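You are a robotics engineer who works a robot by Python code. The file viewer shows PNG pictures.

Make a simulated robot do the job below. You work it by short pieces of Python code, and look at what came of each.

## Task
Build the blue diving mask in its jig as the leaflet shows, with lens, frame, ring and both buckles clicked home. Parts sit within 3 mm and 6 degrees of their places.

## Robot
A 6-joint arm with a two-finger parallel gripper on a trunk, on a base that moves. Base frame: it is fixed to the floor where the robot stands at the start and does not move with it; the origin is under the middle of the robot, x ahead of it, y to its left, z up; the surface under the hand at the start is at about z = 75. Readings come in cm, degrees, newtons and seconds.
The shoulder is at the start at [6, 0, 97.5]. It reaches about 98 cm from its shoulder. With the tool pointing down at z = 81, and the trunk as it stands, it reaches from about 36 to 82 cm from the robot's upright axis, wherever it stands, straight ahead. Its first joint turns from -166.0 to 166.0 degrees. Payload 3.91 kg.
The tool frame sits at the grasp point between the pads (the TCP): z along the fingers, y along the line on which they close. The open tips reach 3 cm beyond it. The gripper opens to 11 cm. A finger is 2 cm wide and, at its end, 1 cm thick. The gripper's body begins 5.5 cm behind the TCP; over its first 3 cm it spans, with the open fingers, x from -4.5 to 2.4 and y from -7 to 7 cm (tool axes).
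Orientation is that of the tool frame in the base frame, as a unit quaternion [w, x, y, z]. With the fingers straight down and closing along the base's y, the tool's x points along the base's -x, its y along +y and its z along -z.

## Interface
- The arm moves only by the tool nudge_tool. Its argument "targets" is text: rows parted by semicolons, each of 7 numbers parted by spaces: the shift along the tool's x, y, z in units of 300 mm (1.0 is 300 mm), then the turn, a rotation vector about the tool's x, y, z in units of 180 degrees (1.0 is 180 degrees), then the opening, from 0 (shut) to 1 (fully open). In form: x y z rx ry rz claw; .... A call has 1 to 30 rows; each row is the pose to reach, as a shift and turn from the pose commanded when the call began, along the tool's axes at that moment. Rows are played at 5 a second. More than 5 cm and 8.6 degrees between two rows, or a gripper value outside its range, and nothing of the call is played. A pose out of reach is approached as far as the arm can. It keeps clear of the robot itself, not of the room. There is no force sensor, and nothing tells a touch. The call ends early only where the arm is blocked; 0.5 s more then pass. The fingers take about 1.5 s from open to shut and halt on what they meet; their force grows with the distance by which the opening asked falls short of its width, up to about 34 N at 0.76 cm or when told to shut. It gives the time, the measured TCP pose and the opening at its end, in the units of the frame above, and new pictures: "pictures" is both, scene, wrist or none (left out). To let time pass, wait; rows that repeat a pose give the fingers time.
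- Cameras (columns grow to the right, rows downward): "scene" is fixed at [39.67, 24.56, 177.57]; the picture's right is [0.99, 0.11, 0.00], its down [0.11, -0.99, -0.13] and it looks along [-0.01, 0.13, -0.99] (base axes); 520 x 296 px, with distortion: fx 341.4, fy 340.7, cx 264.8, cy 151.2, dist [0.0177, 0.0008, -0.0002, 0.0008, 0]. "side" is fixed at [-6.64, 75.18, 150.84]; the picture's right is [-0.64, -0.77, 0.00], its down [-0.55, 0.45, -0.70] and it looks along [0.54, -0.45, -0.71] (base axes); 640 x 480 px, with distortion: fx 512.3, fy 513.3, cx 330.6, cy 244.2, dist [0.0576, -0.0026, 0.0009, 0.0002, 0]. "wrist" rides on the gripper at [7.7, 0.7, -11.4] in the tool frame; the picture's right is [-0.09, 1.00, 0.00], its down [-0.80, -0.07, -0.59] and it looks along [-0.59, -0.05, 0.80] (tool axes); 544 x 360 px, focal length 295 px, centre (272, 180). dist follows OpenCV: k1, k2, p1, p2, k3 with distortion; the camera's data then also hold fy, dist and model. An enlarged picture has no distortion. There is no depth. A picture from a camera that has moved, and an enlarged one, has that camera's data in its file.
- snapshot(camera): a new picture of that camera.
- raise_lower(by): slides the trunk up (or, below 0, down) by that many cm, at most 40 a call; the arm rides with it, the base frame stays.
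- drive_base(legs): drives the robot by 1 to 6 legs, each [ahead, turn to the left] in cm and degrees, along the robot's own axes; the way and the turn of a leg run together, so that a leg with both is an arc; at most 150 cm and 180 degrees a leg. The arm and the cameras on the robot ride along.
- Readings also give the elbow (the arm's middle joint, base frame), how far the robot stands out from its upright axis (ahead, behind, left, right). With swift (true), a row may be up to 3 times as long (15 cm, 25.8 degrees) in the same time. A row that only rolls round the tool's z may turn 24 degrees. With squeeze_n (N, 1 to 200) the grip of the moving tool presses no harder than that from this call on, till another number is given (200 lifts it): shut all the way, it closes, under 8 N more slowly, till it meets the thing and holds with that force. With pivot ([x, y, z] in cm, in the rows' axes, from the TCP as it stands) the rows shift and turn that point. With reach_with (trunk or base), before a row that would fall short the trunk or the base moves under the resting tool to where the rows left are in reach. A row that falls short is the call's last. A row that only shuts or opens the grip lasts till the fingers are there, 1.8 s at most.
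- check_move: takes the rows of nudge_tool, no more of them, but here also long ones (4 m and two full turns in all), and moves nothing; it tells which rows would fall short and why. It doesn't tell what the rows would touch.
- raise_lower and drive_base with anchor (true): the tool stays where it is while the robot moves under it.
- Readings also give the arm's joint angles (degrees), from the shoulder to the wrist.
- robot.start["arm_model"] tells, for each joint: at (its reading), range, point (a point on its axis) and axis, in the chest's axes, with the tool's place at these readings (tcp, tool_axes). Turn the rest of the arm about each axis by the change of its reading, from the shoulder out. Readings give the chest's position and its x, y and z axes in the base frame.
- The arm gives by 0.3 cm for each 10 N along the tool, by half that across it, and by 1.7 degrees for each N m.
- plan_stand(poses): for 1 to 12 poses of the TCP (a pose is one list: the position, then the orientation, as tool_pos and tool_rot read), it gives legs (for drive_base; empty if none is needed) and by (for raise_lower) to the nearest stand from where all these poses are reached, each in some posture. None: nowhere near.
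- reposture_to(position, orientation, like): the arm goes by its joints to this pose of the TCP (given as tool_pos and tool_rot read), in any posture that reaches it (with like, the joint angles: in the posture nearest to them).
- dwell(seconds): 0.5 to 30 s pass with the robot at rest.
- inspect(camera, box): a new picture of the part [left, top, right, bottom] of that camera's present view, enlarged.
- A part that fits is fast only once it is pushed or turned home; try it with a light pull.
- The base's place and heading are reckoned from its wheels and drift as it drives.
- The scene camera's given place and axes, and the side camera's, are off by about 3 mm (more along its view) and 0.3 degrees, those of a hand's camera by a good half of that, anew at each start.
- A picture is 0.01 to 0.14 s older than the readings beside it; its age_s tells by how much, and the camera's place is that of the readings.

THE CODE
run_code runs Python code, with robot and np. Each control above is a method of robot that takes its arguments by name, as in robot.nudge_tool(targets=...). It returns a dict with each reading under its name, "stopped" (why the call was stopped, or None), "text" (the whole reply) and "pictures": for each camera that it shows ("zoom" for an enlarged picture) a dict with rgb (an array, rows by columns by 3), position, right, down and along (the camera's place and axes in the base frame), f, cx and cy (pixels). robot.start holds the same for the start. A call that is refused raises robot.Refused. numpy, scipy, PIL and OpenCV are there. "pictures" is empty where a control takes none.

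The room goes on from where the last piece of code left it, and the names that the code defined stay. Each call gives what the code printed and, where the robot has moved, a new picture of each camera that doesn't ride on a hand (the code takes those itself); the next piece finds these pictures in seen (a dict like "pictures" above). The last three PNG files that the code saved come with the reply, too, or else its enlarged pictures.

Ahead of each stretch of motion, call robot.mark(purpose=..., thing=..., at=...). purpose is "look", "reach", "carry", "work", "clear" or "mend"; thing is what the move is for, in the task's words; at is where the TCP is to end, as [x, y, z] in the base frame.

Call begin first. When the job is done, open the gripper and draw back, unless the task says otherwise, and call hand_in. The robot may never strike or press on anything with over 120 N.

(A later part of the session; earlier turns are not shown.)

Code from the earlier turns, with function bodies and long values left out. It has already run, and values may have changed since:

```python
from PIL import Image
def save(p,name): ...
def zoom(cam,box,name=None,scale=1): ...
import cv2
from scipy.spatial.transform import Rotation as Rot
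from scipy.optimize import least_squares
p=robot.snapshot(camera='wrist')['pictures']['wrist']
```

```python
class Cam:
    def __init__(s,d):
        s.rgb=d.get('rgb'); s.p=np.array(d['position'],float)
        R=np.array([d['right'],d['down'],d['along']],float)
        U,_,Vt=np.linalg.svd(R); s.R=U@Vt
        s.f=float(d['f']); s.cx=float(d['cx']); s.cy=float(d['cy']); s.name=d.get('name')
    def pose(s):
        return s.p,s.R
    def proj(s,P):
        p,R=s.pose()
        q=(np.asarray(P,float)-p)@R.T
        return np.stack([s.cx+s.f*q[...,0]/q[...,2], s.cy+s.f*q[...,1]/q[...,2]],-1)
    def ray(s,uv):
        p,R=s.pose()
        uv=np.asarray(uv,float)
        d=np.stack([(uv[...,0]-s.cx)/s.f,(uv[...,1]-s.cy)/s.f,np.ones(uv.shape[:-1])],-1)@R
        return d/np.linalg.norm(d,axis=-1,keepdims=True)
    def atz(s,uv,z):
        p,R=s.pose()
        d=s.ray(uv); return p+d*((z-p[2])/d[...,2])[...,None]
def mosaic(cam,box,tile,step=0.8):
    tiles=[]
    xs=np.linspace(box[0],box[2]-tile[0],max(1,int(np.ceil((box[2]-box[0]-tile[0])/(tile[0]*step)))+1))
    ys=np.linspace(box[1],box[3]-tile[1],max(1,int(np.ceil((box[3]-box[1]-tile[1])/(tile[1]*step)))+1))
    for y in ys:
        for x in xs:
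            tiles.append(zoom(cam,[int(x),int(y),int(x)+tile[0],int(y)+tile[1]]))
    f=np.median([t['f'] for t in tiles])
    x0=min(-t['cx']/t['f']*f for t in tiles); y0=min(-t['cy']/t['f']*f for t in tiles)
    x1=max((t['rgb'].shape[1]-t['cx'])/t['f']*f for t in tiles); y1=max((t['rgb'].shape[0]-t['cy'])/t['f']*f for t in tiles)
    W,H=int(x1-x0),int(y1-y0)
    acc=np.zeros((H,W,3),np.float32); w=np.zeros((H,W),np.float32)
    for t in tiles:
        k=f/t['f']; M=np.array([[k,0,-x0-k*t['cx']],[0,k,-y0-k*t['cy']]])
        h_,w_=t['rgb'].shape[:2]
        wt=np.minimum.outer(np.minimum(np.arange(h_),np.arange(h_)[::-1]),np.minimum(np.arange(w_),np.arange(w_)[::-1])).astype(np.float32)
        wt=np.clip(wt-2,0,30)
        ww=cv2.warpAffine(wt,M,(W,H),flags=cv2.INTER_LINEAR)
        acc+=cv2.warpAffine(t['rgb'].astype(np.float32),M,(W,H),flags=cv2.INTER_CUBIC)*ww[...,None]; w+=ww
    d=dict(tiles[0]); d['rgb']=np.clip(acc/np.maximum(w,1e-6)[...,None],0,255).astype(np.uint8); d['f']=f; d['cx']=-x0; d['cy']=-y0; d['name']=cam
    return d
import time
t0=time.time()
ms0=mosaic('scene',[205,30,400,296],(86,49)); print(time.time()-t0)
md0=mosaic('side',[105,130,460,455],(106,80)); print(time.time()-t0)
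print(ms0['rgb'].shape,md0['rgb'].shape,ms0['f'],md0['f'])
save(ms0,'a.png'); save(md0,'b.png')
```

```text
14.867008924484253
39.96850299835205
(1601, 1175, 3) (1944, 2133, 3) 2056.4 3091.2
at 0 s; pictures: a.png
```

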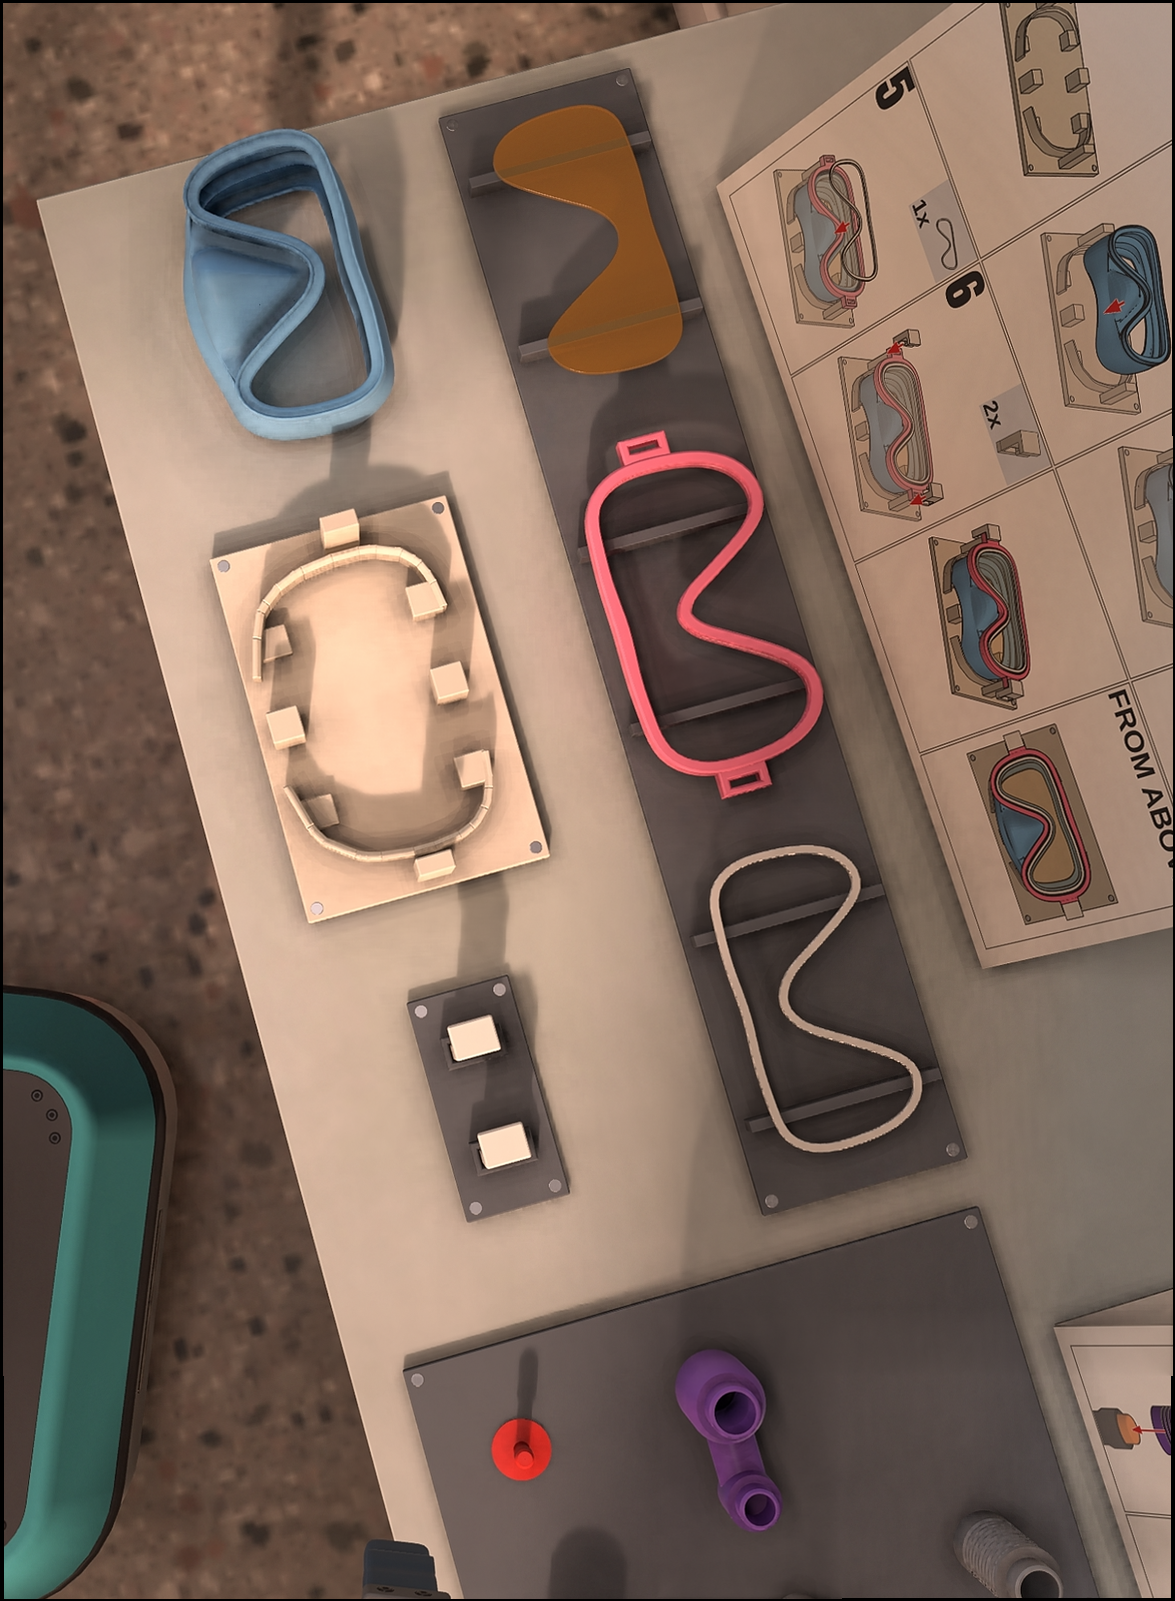

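View /workdir/runs/start0/b.png

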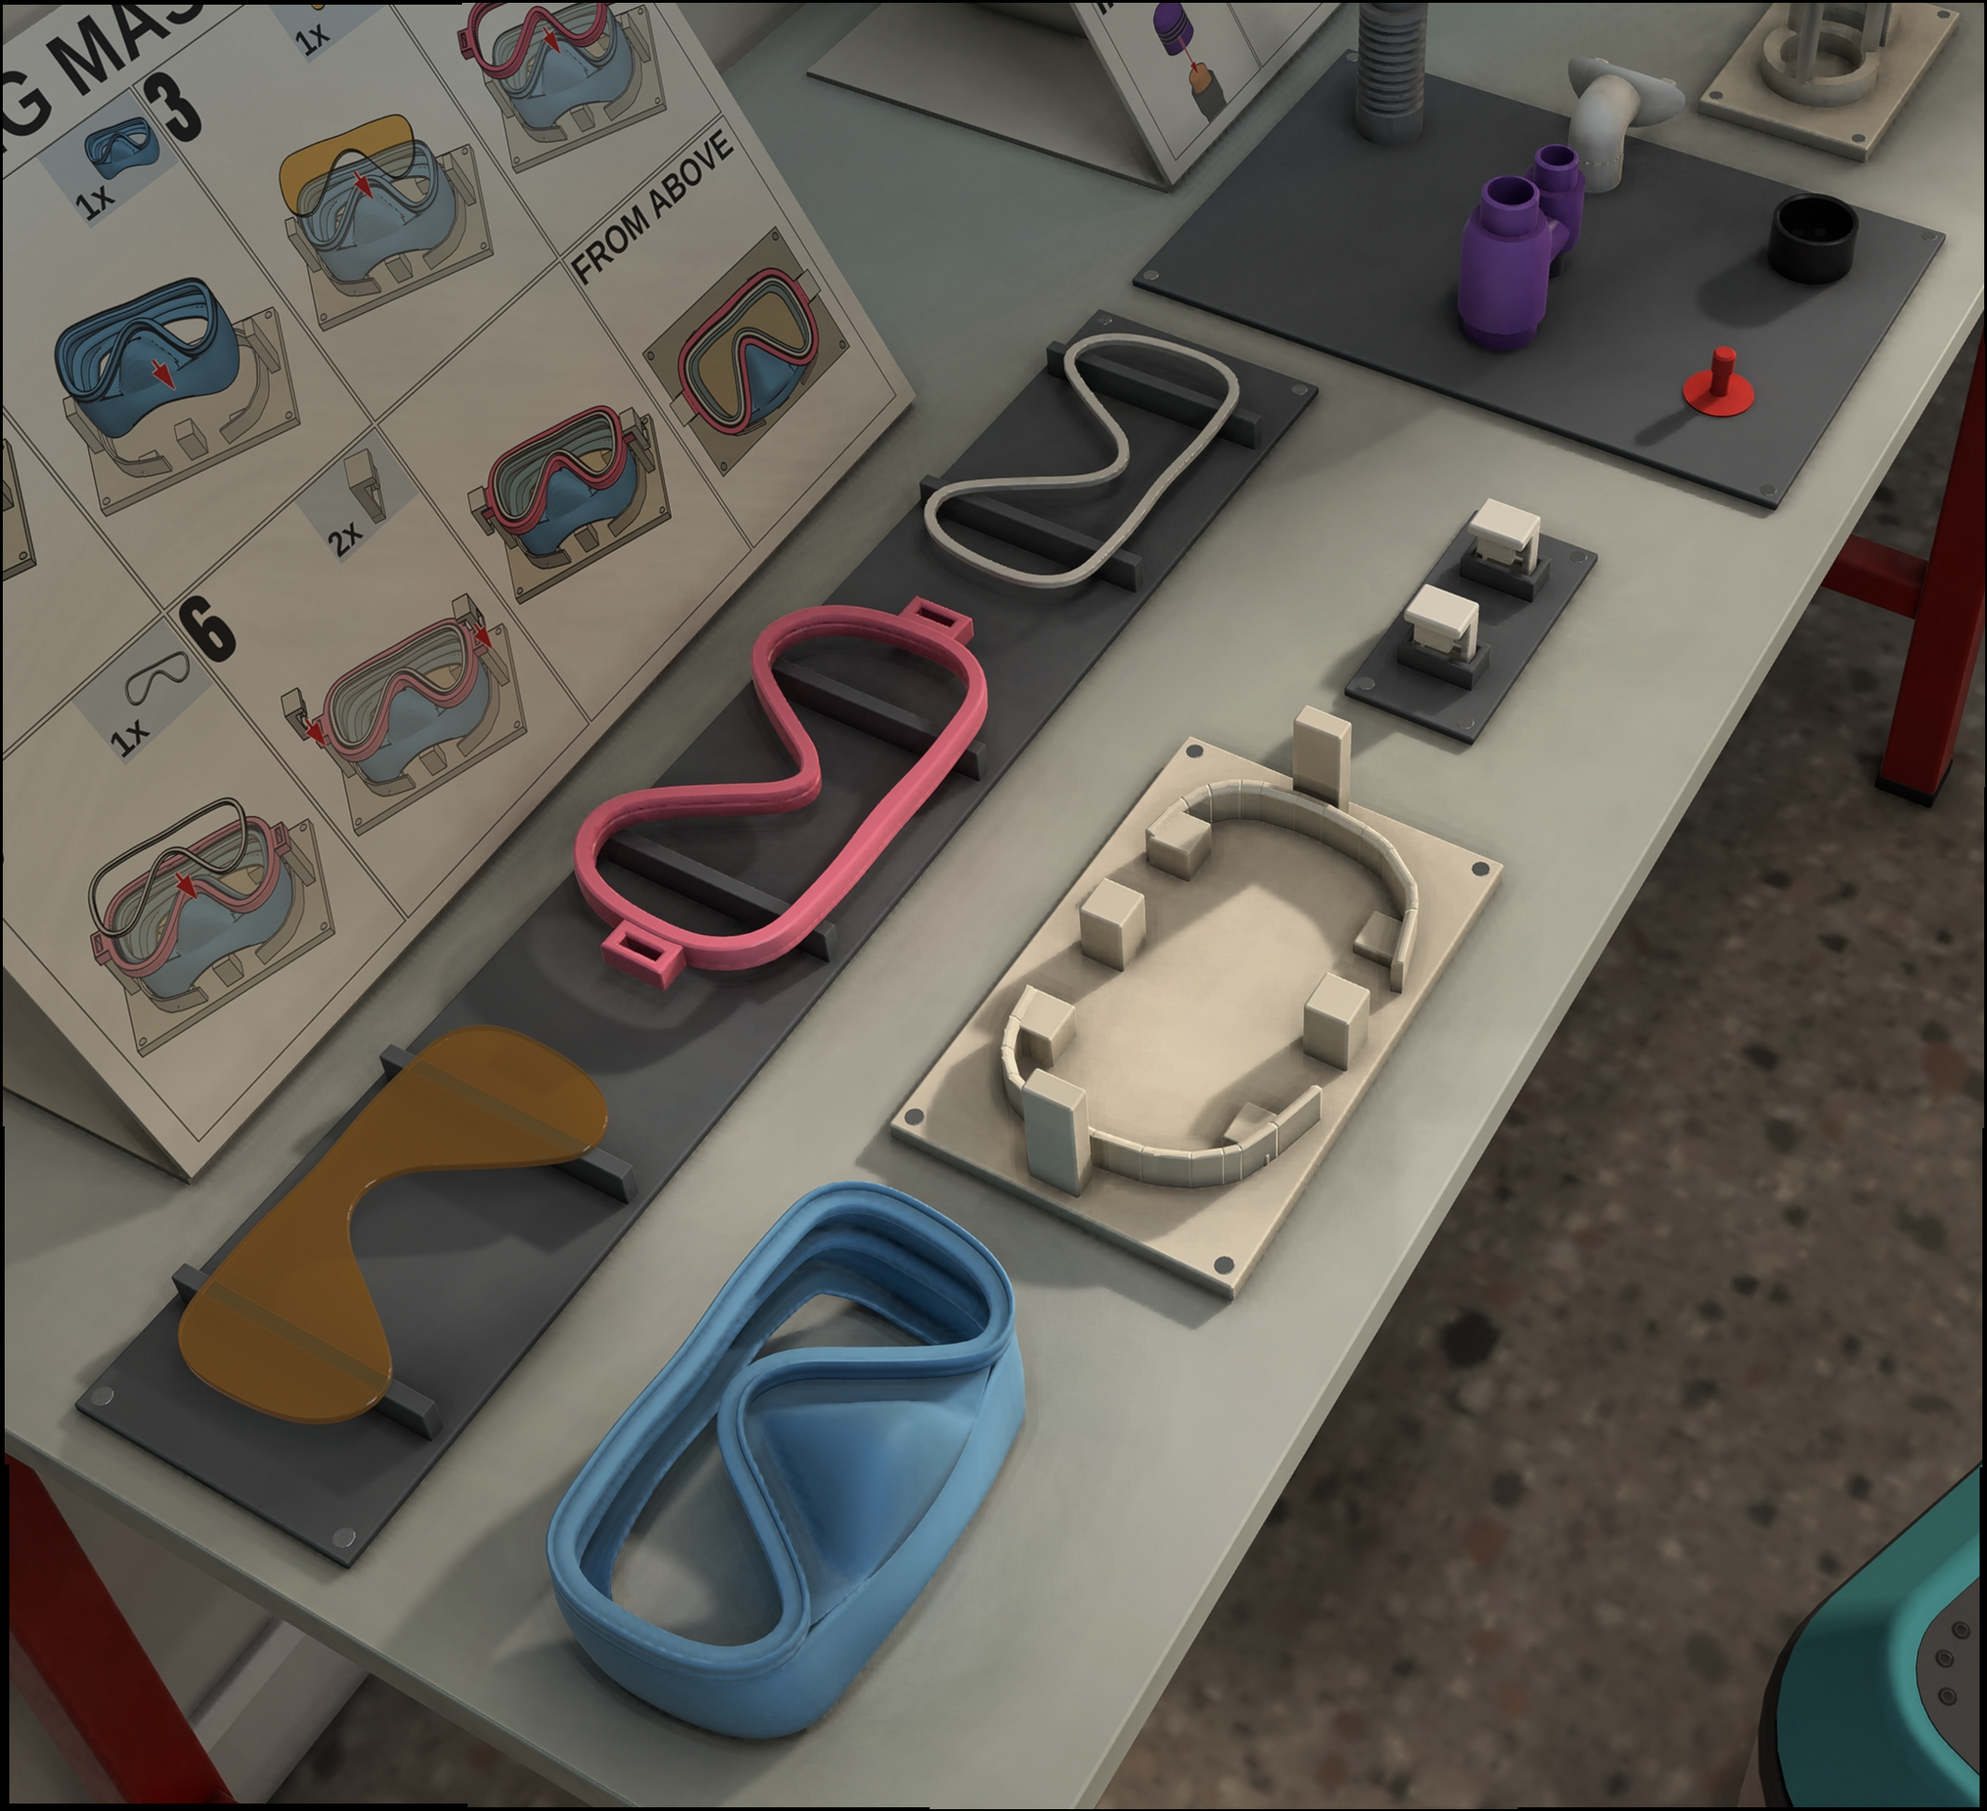

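```python
import pickle
mw0=mosaic('wrist',[190,0,544,200],(136,90))
print(mw0['rgb'].shape,mw0['f'],mw0['cx'],mw0['cy'],mw0['position'],mw0['right'],mw0['down'])
save(mw0,'c.png')
hz0=zoom('side',[430,0,536,80]); hz0['name']='side'
print(robot.start['pictures']['wrist']['right'].tolist(),robot.start['pictures']['side']['right'].tolist())
```

```text
(800, 1416, 3) 1180.1 328.0 720.0 [ 35.27   1.39 121.69] [0.089 0.996 0.   ] [ 0.801 -0.072  0.595]
[0.0892, 0.996, 0.0] [-0.6367, -0.7711, 0.0]
at 0 s; pictures: c.png
```

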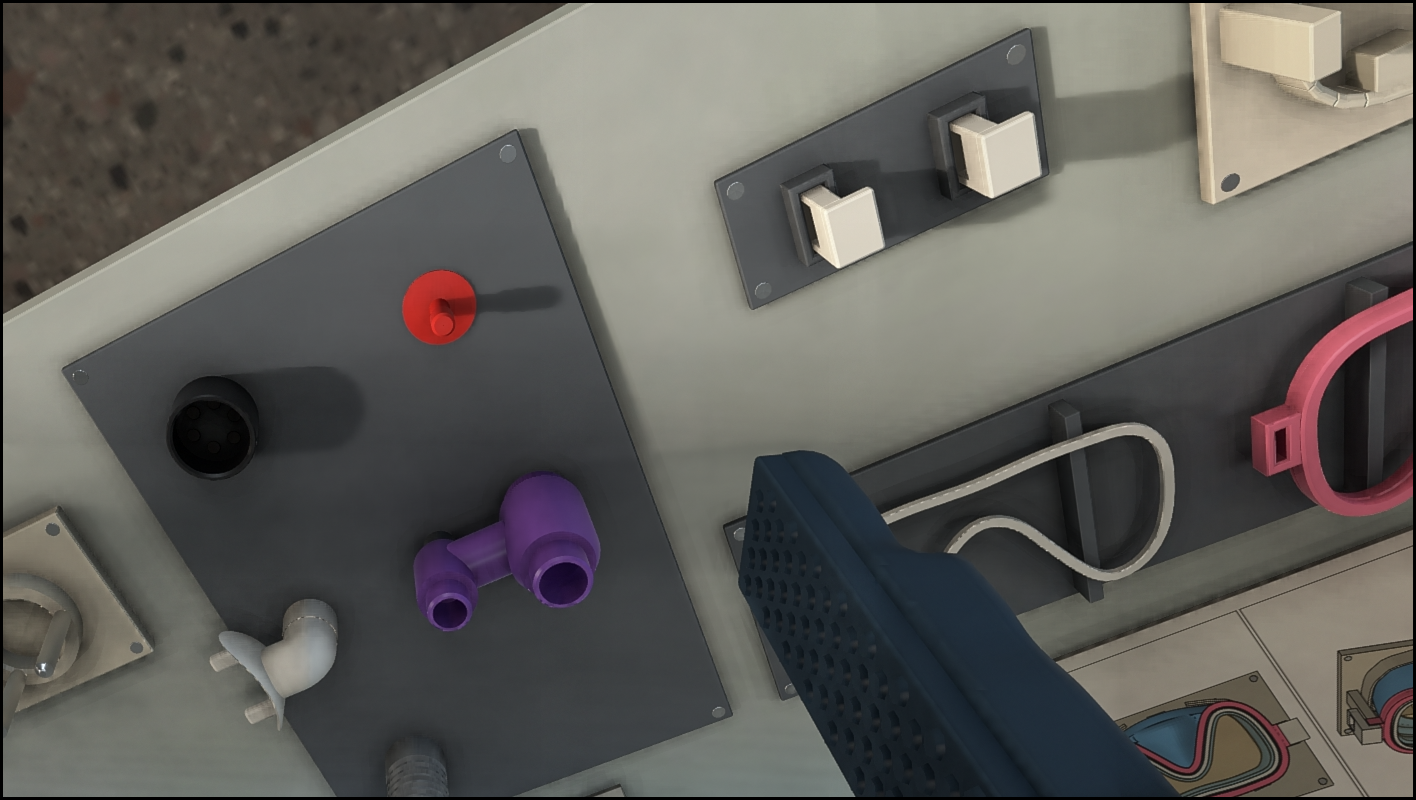

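```python
from scipy.ndimage import map_coordinates, gaussian_filter
from scipy.optimize import minimize
S0=Cam(ms0); D0=Cam(md0); W0=Cam(mw0); W0.name='wrist'
def samp(img,uv,order=1):
    if img.ndim==2: return map_coordinates(img,[uv[...,1],uv[...,0]],order=order,mode='nearest')
    return np.stack([map_coordinates(img[...,c],[uv[...,1],uv[...,0]],order=order,mode='nearest') for c in range(img.shape[2])],-1)
def findscrew(cam,uv,z=75.5,rs=(0.28,0.32,0.36)):
    if not hasattr(cam,'g'): cam.g=gaussian_filter(cam.rgb.astype(np.float32).mean(2),0.8)
    P=cam.atz(np.array(uv,float),z)
    th=np.linspace(0,2*np.pi,48,endpoint=False); e=np.stack([np.cos(th),np.sin(th),0*th],-1)
    def sc(x):
        c=P+np.array([x[0],x[1],0]); r=x[2]
        a=samp(cam.g,cam.proj(c+e*(r-0.05))); b=samp(cam.g,cam.proj(c+e*(r+0.05)))
        return -np.sqrt(np.abs(a-b)+1).mean()
    best=min(((sc([dx,dy,r]),dx,dy,r) for dx in np.arange(-.15,.16,.05) for dy in np.arange(-.15,.16,.05) for r in rs))
    o=minimize(sc,best[1:],method='Nelder-Mead',options=dict(xatol=1e-3,fatol=1e-4,initial_simplex=np.array(best[1:])+np.vstack([np.zeros(3),np.eye(3)*.02])))
    return cam.proj(P+np.array([o.x[0],o.x[1],0])),o.x[2],-o.fun
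k=2133/2016
raw={'S':(S0,dict(J1=(223,566),J2=(438,508),J3=(536,847),J4=(317,908),B1=(421,1011),B2=(499,989),B3=(555,1185),B4=(475,1208),R1=(452,124),R2=(622,79),R3=(952,1150),R4=(771,1201),S1=(417,1380),S2=(971,1222))),
'D':(D0,{n:(u*k,v*k) for n,(u,v) in dict(J1=(1242,1282),J2=(927,1132),J3=(1212,762),J4=(1502,881),B1=(1487,733),B2=(1386,694),B4=(1602,565),R1=(349,1559),R2=(103,1415),R3=(1120,324),R4=(1318,395),S1=(1793,497),S2=(1167,278),S4=(1956,240)).items()}),
'W':(W0,dict(B1=(1016,54),B4=(735,190),B3=(763,290),J3=(1230,181),S1=(508,153),S2=(718,712),S4=(80,377)))}
obs=[]
tiles=[]
for key,(cam,dd) in raw.items():
    for n,uv in dd.items():
        q,r,s=findscrew(cam,uv); obs.append((cam,n,q)); print(key,n,q,round(r,3),round(s,2),cam.atz(q,75.5))
        M=np.array([[4,0,60-4*q[0]],[0,4,60-4*q[1]]]); t=cv2.warpAffine(cam.rgb,M,(120,120),flags=cv2.INTER_CUBIC); cv2.drawMarker(t,(60,60),(255,0,0),cv2.MARKER_CROSS,8,1); cv2.putText(t,key+n,(2,12),0,0.4,(255,255,0)); tiles.append(t)
def sheet(tiles,nc,name):
    tiles=list(tiles)
    while len(tiles)%nc: tiles.append(np.zeros_like(tiles[0]))
    Image.fromarray(np.vstack([np.hstack(tiles[i:i+nc]) for i in range(0,len(tiles),nc)])).save(name)
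sheet(tiles,9,'a.png')
```

```text
S J1 [223.471 565.611] 0.33 6.23 [30.31  45.519 75.5  ]
S J2 [437.827 507.397] 0.307 8.03 [40.771 49.716 75.5  ]
S J3 [535.732 846.794] 0.31 7.82 [47.432 33.092 75.5  ]
S J4 [317.052 906.488] 0.293 3.88 [36.967 28.95  75.5  ]
S B1 [ 420.592 1010.991] 0.295 8.2 [42.609 24.421 75.5  ]
S B2 [498.986 989.079] 0.3 8.02 [46.332 25.911 75.5  ]
S B3 [ 554.582 1185.244] 0.303 5.99 [49.985 16.792 75.5  ]
S B4 [ 475.273 1207.764] 0.296 7.03 [46.261 15.299 75.5  ]
S R1 [450.359 127.028] 0.225 3.31 [39.275 69.948 75.5  ]
S R2 [621.351  80.386] 0.304 3.97 [47.885 73.479 75.5  ]
S R3 [ 952.219 1149.416] 0.317 5.24 [69.083 20.64  75.5  ]
S R4 [ 771.076 1200.703] 0.311 5.86 [60.513 17.223 75.5  ]
S S1 [ 416.951 1379.421] 0.295 6.3 [44.311  6.958 75.5  ]
S S2 [ 970.403 1221.52 ] 0.318 5.69 [70.212 17.307 75.5  ]
D J1 [1313.643 1357.781] 0.309 9.75 [30.823 45.684 75.5  ]
D J2 [ 980.898 1198.321] 0.311 8.93 [41.269 49.815 75.5  ]
D J3 [1282.075  805.895] 0.312 9.15 [47.825 33.238 75.5  ]
D J4 [1589.065  932.322] 0.308 9.54 [37.385 29.114 75.5  ]
D B1 [1573.781  775.673] 0.298 2.81 [42.708 24.906 75.5  ]
D B2 [1466.58   733.297] 0.31 4.11 [46.451 26.376 75.5  ]
D B4 [1695.382  593.992] 0.36 3.35 [46.441 15.696 75.5  ]
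D R1 [ 369.536 1650.005] 0.315 4.95 [39.687 70.31  75.5  ]
D R2 [ 110.087 1498.29 ] 0.316 4.77 [48.222 73.691 75.5  ]
D R3 [1185.872  343.151] 0.293 3.37 [68.964 21.079 75.5  ]
D R4 [1394.984  417.606] 0.319 4.27 [60.488 17.713 75.5  ]
D S1 [1896.563  524.986] 0.292 3.57 [44.419  7.592 75.5  ]
D S2 [1235.343  294.768] 0.32 4.59 [70.104 17.776 75.5  ]
D S4 [2068.418  250.049] 0.388 3.21 [51.269 -9.511 75.5  ]
W B1 [1015.24    53.865] 0.317 4.78 [43.065 24.391 75.5  ]
W B4 [734.819 190.219] 0.317 4.89 [46.642 15.301 75.5  ]
W B3 [762.193 289.934] 0.316 4.28 [50.357 16.757 75.5  ]
W J3 [1230.052  182.308] 0.313 9.03 [47.977 33.232 75.5  ]
W S1 [507.142 152.747] 0.305 4.9 [44.638  7.012 75.5  ]
W S2 [718.099 711.538] 0.325 4.83 [70.483 17.206 75.5  ]
W S4 [ 80.968 378.248] 0.288 3.18 [ 51.445 -10.002  75.5  ]
at 0 s; pictures: a.png
```

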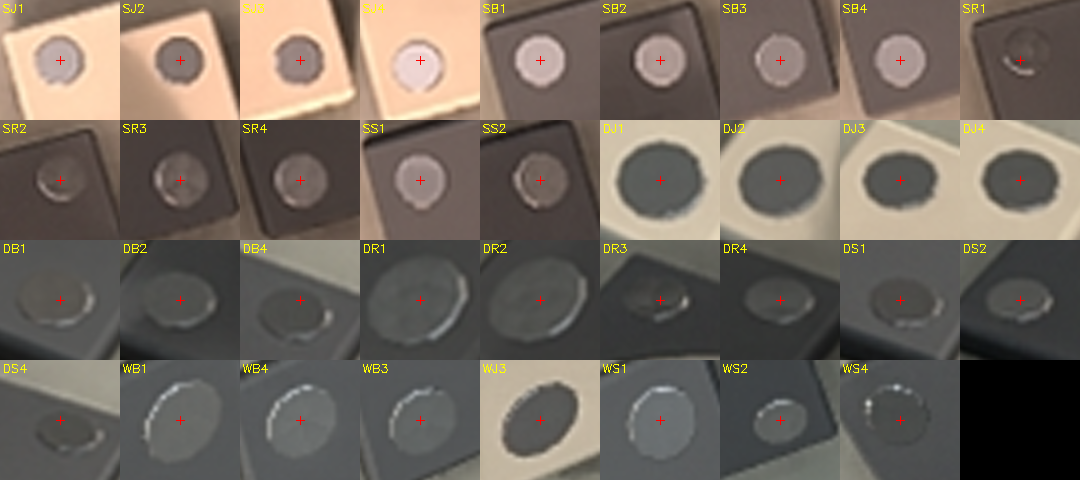

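```python
fix={('scene','R1'):(1.75,-3),('scene','R2'):(.7,-1.2),('scene','J4'):(-.5,1.4),('side','B1'):(-1.2,.2),('side','B4'):(-1.2,3),('side','S1'):(.5,1),('side','S4'):(2,3.2),('side','R3'):(-1.2,-.5),('wrist','S4'):(-.7,-1.2),('wrist','B3'):(.5,.3)}
obs=[(c,n,q+np.array(fix.get((c.name,n),(0,0))),(1.0 if (c.name,n) in fix else 0.5)) for c,n,q in obs]
CAL={'scene':np.zeros(6),'side':np.zeros(6),'wrist':np.zeros(6)}
def _pose(s):
    c=CAL[s.name]
    p=s.p+c[:3]@s.R; R=Rot.from_rotvec(np.radians(c[3:])).as_matrix()@s.R
    e=getattr(s,'e',None)
    if e is not None:
        p=p+e[:3]; R=R@Rot.from_rotvec(np.radians(e[3:])).as_matrix()
    return p,R
Cam.pose=_pose
def quatR(q): return Rot.from_quat([q[1],q[2],q[3],q[0]]).as_matrix()
PT={}
known=[]  # (cam, world point, uv, sigma px)
def BA(verbose=True):
    names=sorted({o[1] for o in obs})
    for n in names:
        if n not in PT:
            o=[o for o in obs if o[1]==n][0]; PT[n]=o[0].atz(o[2],75.5)
    wc=list({id(o[0]):o[0] for o in obs if o[0].name=='wrist'}.values())
    for c in wc:
        if getattr(c,'e',None) is None: c.e=np.zeros(6)
    x0=np.concatenate([CAL['scene'],CAL['side'],CAL['wrist']]+[PT[n] for n in names]+[c.e for c in wc])
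    def setx(x):
        CAL['scene'],CAL['side'],CAL['wrist']=x[:6].copy(),x[6:12].copy(),x[12:18].copy()
        for i,n in enumerate(names): PT[n]=x[18+3*i:21+3*i].copy()
        b=18+3*len(names)
        for i,c in enumerate(wc): c.e=x[b+6*i:b+6*i+6].copy()
    def res(x):
        setx(x)
        r=[x[:6]/[.3,.3,.5,.3,.3,.3],x[6:12]/[.3,.3,.5,.3,.3,.3],x[12:18]/[.17,.17,.25,.18,.18,.18]]
        for c in wc: r.append(c.e/[.03,.03,.03,.08,.08,.08])
        for c,n,q,s in obs: r.append((c.proj(PT[n])-q)/s)
        for c,P,q,s in known: r.append((c.proj(P)-q)/s)
        for g in 'JBRS':
            zs=np.array([PT[n][2] for n in names if n[0]==g and len(n)==2]); r.append((zs-zs.mean())/0.01)
        return np.concatenate(r)
    o=least_squares(res,x0,loss='soft_l1',f_scale=2); setx(o.x)
    cov=np.linalg.inv(o.jac.T@o.jac); sd=np.sqrt(np.diag(cov))
    if verbose:
        for i,k_ in enumerate(CAL): print(k_,CAL[k_],'sd',sd[6*i:6*i+6])
        for i,n in enumerate(names): print(n,PT[n],sd[18+3*i:21+3*i],[ (c.name[:2],np.round(c.proj(PT[n])-q,1).tolist()) for c,m,q,s in obs if m==n])
        for c in wc: print('e',c.e)
        for c,P,q,s in known: print('k',c.name,c.proj(P)-q)
BA()
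```

```text
scene [ 0.201  0.034  0.252 -0.035 -0.104 -0.193] sd [0.257 0.231 0.293 0.125 0.164 0.135]
side [ 0.077 -0.04  -0.301 -0.014 -0.028  0.029] sd [0.226 0.228 0.374 0.082 0.111 0.113]
wrist [ 0.007 -0.031 -0.04  -0.088  0.029  0.088] sd [0.159 0.152 0.216 0.138 0.146 0.132]
B1 [42.95  24.509 75.141] [0.215 0.175 0.349] [('sc', [0.1, 0.0]), ('si', [0.0, -0.7]), ('wr', [0.1, -0.1])]
B2 [46.676 25.983 75.143] [0.223 0.178 0.349] [('sc', [0.0, 0.1]), ('si', [-0.0, 0.1])]
B3 [50.304 16.845 75.142] [0.233 0.179 0.349] [('sc', [0.1, 0.0]), ('wr', [-0.0, -0.3])]
B4 [46.569 15.361 75.143] [0.223 0.175 0.349] [('sc', [0.1, 0.1]), ('si', [0.1, 0.5]), ('wr', [0.0, 0.0])]
J1 [30.729 45.599 75.532] [0.202 0.212 0.35 ] [('sc', [-0.2, -0.2]), ('si', [-0.0, -0.2])]
J2 [41.193 49.748 75.534] [0.218 0.231 0.35 ] [('sc', [0.1, -0.1]), ('si', [0.1, 0.0])]
J3 [47.775 33.128 75.536] [0.227 0.191 0.35 ] [('sc', [0.0, 0.2]), ('si', [-0.2, 0.1]), ('wr', [-0.0, -0.1])]
J4 [37.309 28.979 75.534] [0.205 0.178 0.35 ] [('sc', [0.1, -0.1]), ('si', [0.0, 0.0])]
R1 [39.846 70.277 75.134] [0.232 0.315 0.357] [('sc', [0.1, 0.2]), ('si', [-0.0, 0.0])]
R2 [48.444 73.685 75.134] [0.255 0.335 0.357] [('sc', [0.2, 0.2]), ('si', [-0.0, 0.0])]
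R3 [69.443 20.632 75.133] [0.302 0.198 0.357] [('sc', [0.0, -0.1]), ('si', [0.3, -0.3])]
R4 [60.844 17.236 75.133] [0.269 0.19  0.357] [('sc', [-0.0, 0.0]), ('si', [-0.0, -0.0])]
S1 [44.577  7.019 75.115] [0.22  0.184 0.36 ] [('sc', [-0.2, -0.0]), ('si', [0.9, 0.3]), ('wr', [0.1, 0.3])]
S2 [70.559 17.289 75.115] [0.308 0.199 0.361] [('sc', [-0.1, -0.1]), ('si', [-0.1, -0.1]), ('wr', [-0.2, 0.0])]
S4 [ 51.392 -10.155  75.115] [0.25  0.246 0.361] [('si', [-0.2, -0.0]), ('wr', [-0.2, -0.2])]
e [-0.001  0.    -0.     0.013 -0.018 -0.01 ]
at 0 s; pictures: none, as the robot has not moved
```

```python
def setJ():
    global JO,JA,JR
    JO=(PT['J1']+PT['J2']+PT['J3']+PT['J4'])/4
    d=(PT['J2']-PT['J3'])+(PT['J1']-PT['J4']); JA=np.degrees(np.arctan2(d[1],d[0]))-90
    JR=Rot.from_euler('z',JA,degrees=True).as_matrix()
setJ(); print(JO,JA)
def j2w(P): return np.asarray(P,float)@JR.T+JO
def w2j(P): return (np.asarray(P,float)-JO)@JR
def ortho(cam,u0,u1,v0,v1,h,ppc=50,grid=True,gain=1.0):
    # picture: right = -v ... u upward (as the robot would see it from the nose side)
    vs=np.arange(v1,v0,-1/ppc); us=np.arange(u1,u0,-1/ppc)
    V,U=np.meshgrid(vs,us); P=j2w(np.stack([U,V,np.full_like(U,h)],-1))
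    uv=cam.proj(P).astype(np.float32)
    im=cv2.remap(cam.rgb,uv[...,0],uv[...,1],cv2.INTER_CUBIC)
    if gain!=1: im=np.clip(im*float(gain),0,255).astype(np.uint8)
    if grid:
        ov=im.copy()
        for u in range(int(np.ceil(u0)),int(u1)+1):
            y=int(round((u1-u)*ppc)); cv2.line(ov,(0,y),(im.shape[1],y),(0,255,0),1)
        for v in range(int(np.ceil(v0)),int(v1)+1):
            x=int(round((v1-v)*ppc)); cv2.line(ov,(x,0),(x,im.shape[0]),(0,255,0),1)
        im=cv2.addWeighted(ov,.25,im,.75,0)
        for u in range(int(np.ceil(u0)),int(u1)+1): cv2.putText(im,str(u),(2,int((u1-u)*ppc)-2),0,.4,(255,255,0))
        for v in range(int(np.ceil(v0)),int(v1)+1): cv2.putText(im,str(v),(int((v1-v)*ppc)+2,10),0,.4,(255,255,0))
    return im
def tri(*pairs):
    A=np.zeros((3,3)); b=np.zeros(3)
    for c,uv in pairs:
        d=c.ray(np.array(uv,float)); M=np.eye(3)-np.outer(d,d); A+=M; b+=M@c.pose()[0]
    P=np.linalg.solve(A,b); return w2j(P),[float(np.linalg.norm(c.proj(P)-uv).round(1)) for c,uv in pairs]
def crop(cam,c,half,s,gain=1.0):
    M=np.array([[s,0,-s*(c[0]-half[0])],[0,s,-s*(c[1]-half[1])]],float)
    im=cv2.warpAffine(cam.rgb,M,(int(2*half[0]*s),int(2*half[1]*s)),flags=cv2.INTER_CUBIC)
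    return np.clip(im*float(gain),0,255).astype(np.uint8),M
def sv(im,name): Image.fromarray(im).save(name)
sv(np.vstack([ortho(S0,-7,7,-11,11,0),ortho(D0,-7,7,-11,11,0)]),'a.png')
sv(np.vstack([ortho(S0,-7,8,11,31,3.5),ortho(D0,-7,8,11,31,3.5)]),'b.png')
```

```text
[39.251 39.364 75.534] 21.602244963722598
at 0 s; pictures: a.png, b.png
```

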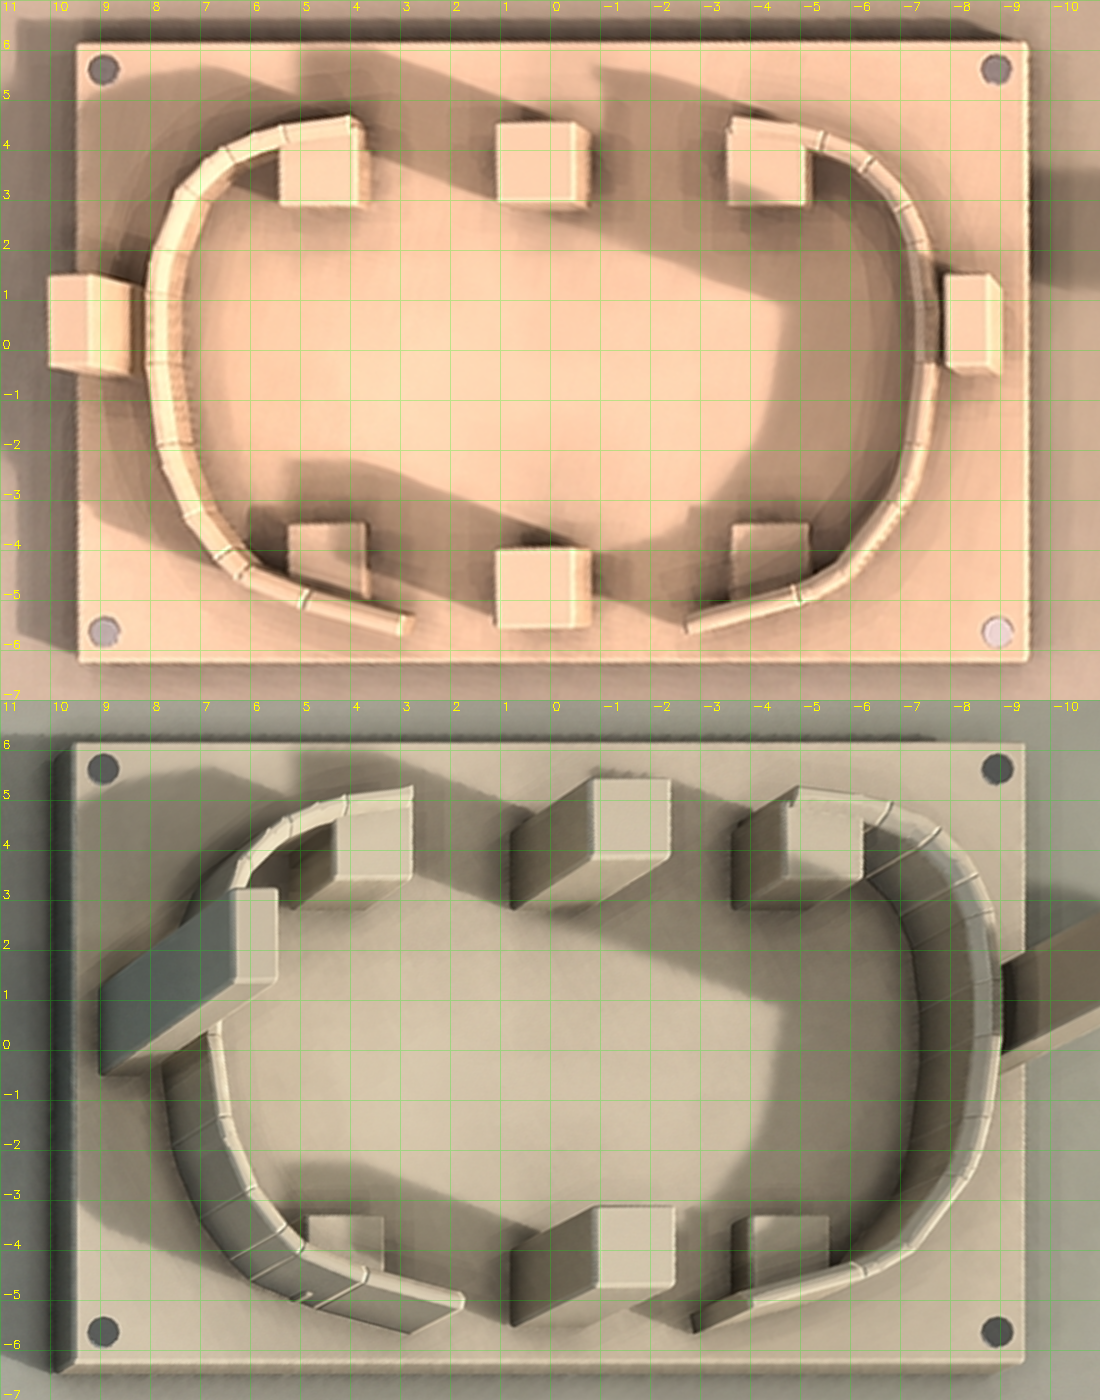

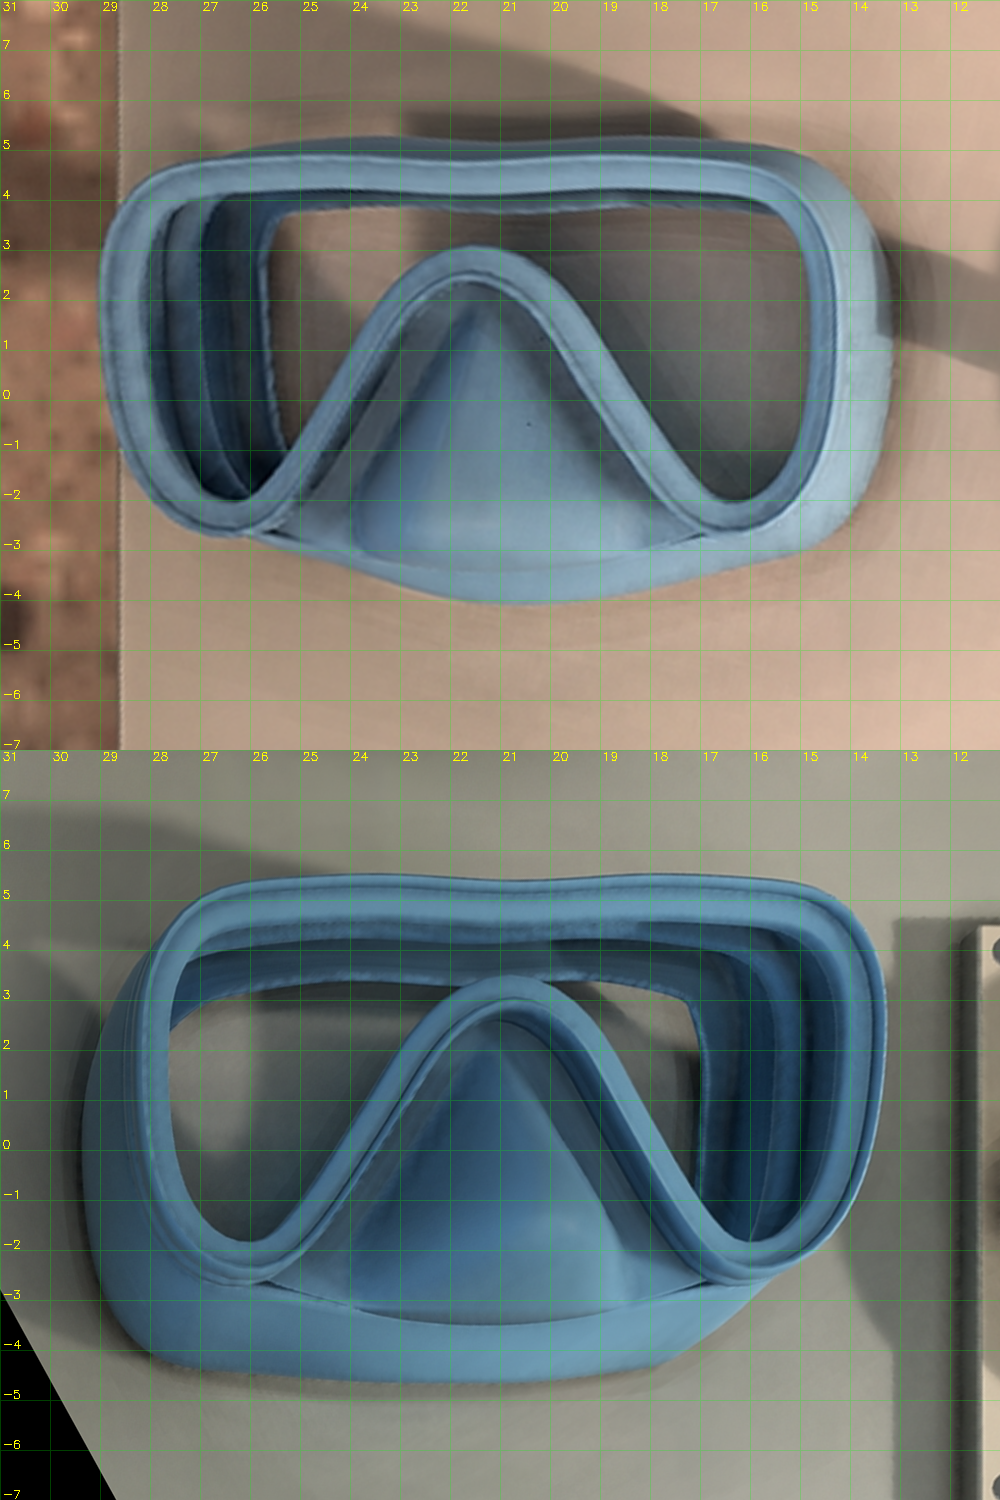

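```python
print(w2j(PT['R1']),w2j(PT['R2']),w2j(PT['R3']),w2j(PT['R4']),w2j(PT['B1']),w2j(PT['B3']))
sv(np.vstack([ortho(S0,11,23,11,30,1.3,55,gain=1.3),ortho(D0,11,23,11,30,1.3,55,gain=1.5)]),'a.png')
sv(np.vstack([ortho(S0,11,23,-10,11,2.0,55),ortho(D0,11,23,-10,11,2.0,55,gain=1.3)]),'b.png')
sv(np.vstack([ortho(S0,11,23,-29,-10,1.4,55),ortho(D0,11,23,-29,-10,1.4,55,gain=1.5)]),'c.png')
```

```text
[11.934 28.523 -0.4  ] [21.183 28.526 -0.4  ] [ 21.175 -28.531  -0.401] [ 11.929 -28.522  -0.401] [ -2.03  -15.172  -0.393] [  1.986 -25.006  -0.392]
at 0 s; pictures: a.png, b.png, c.png
```

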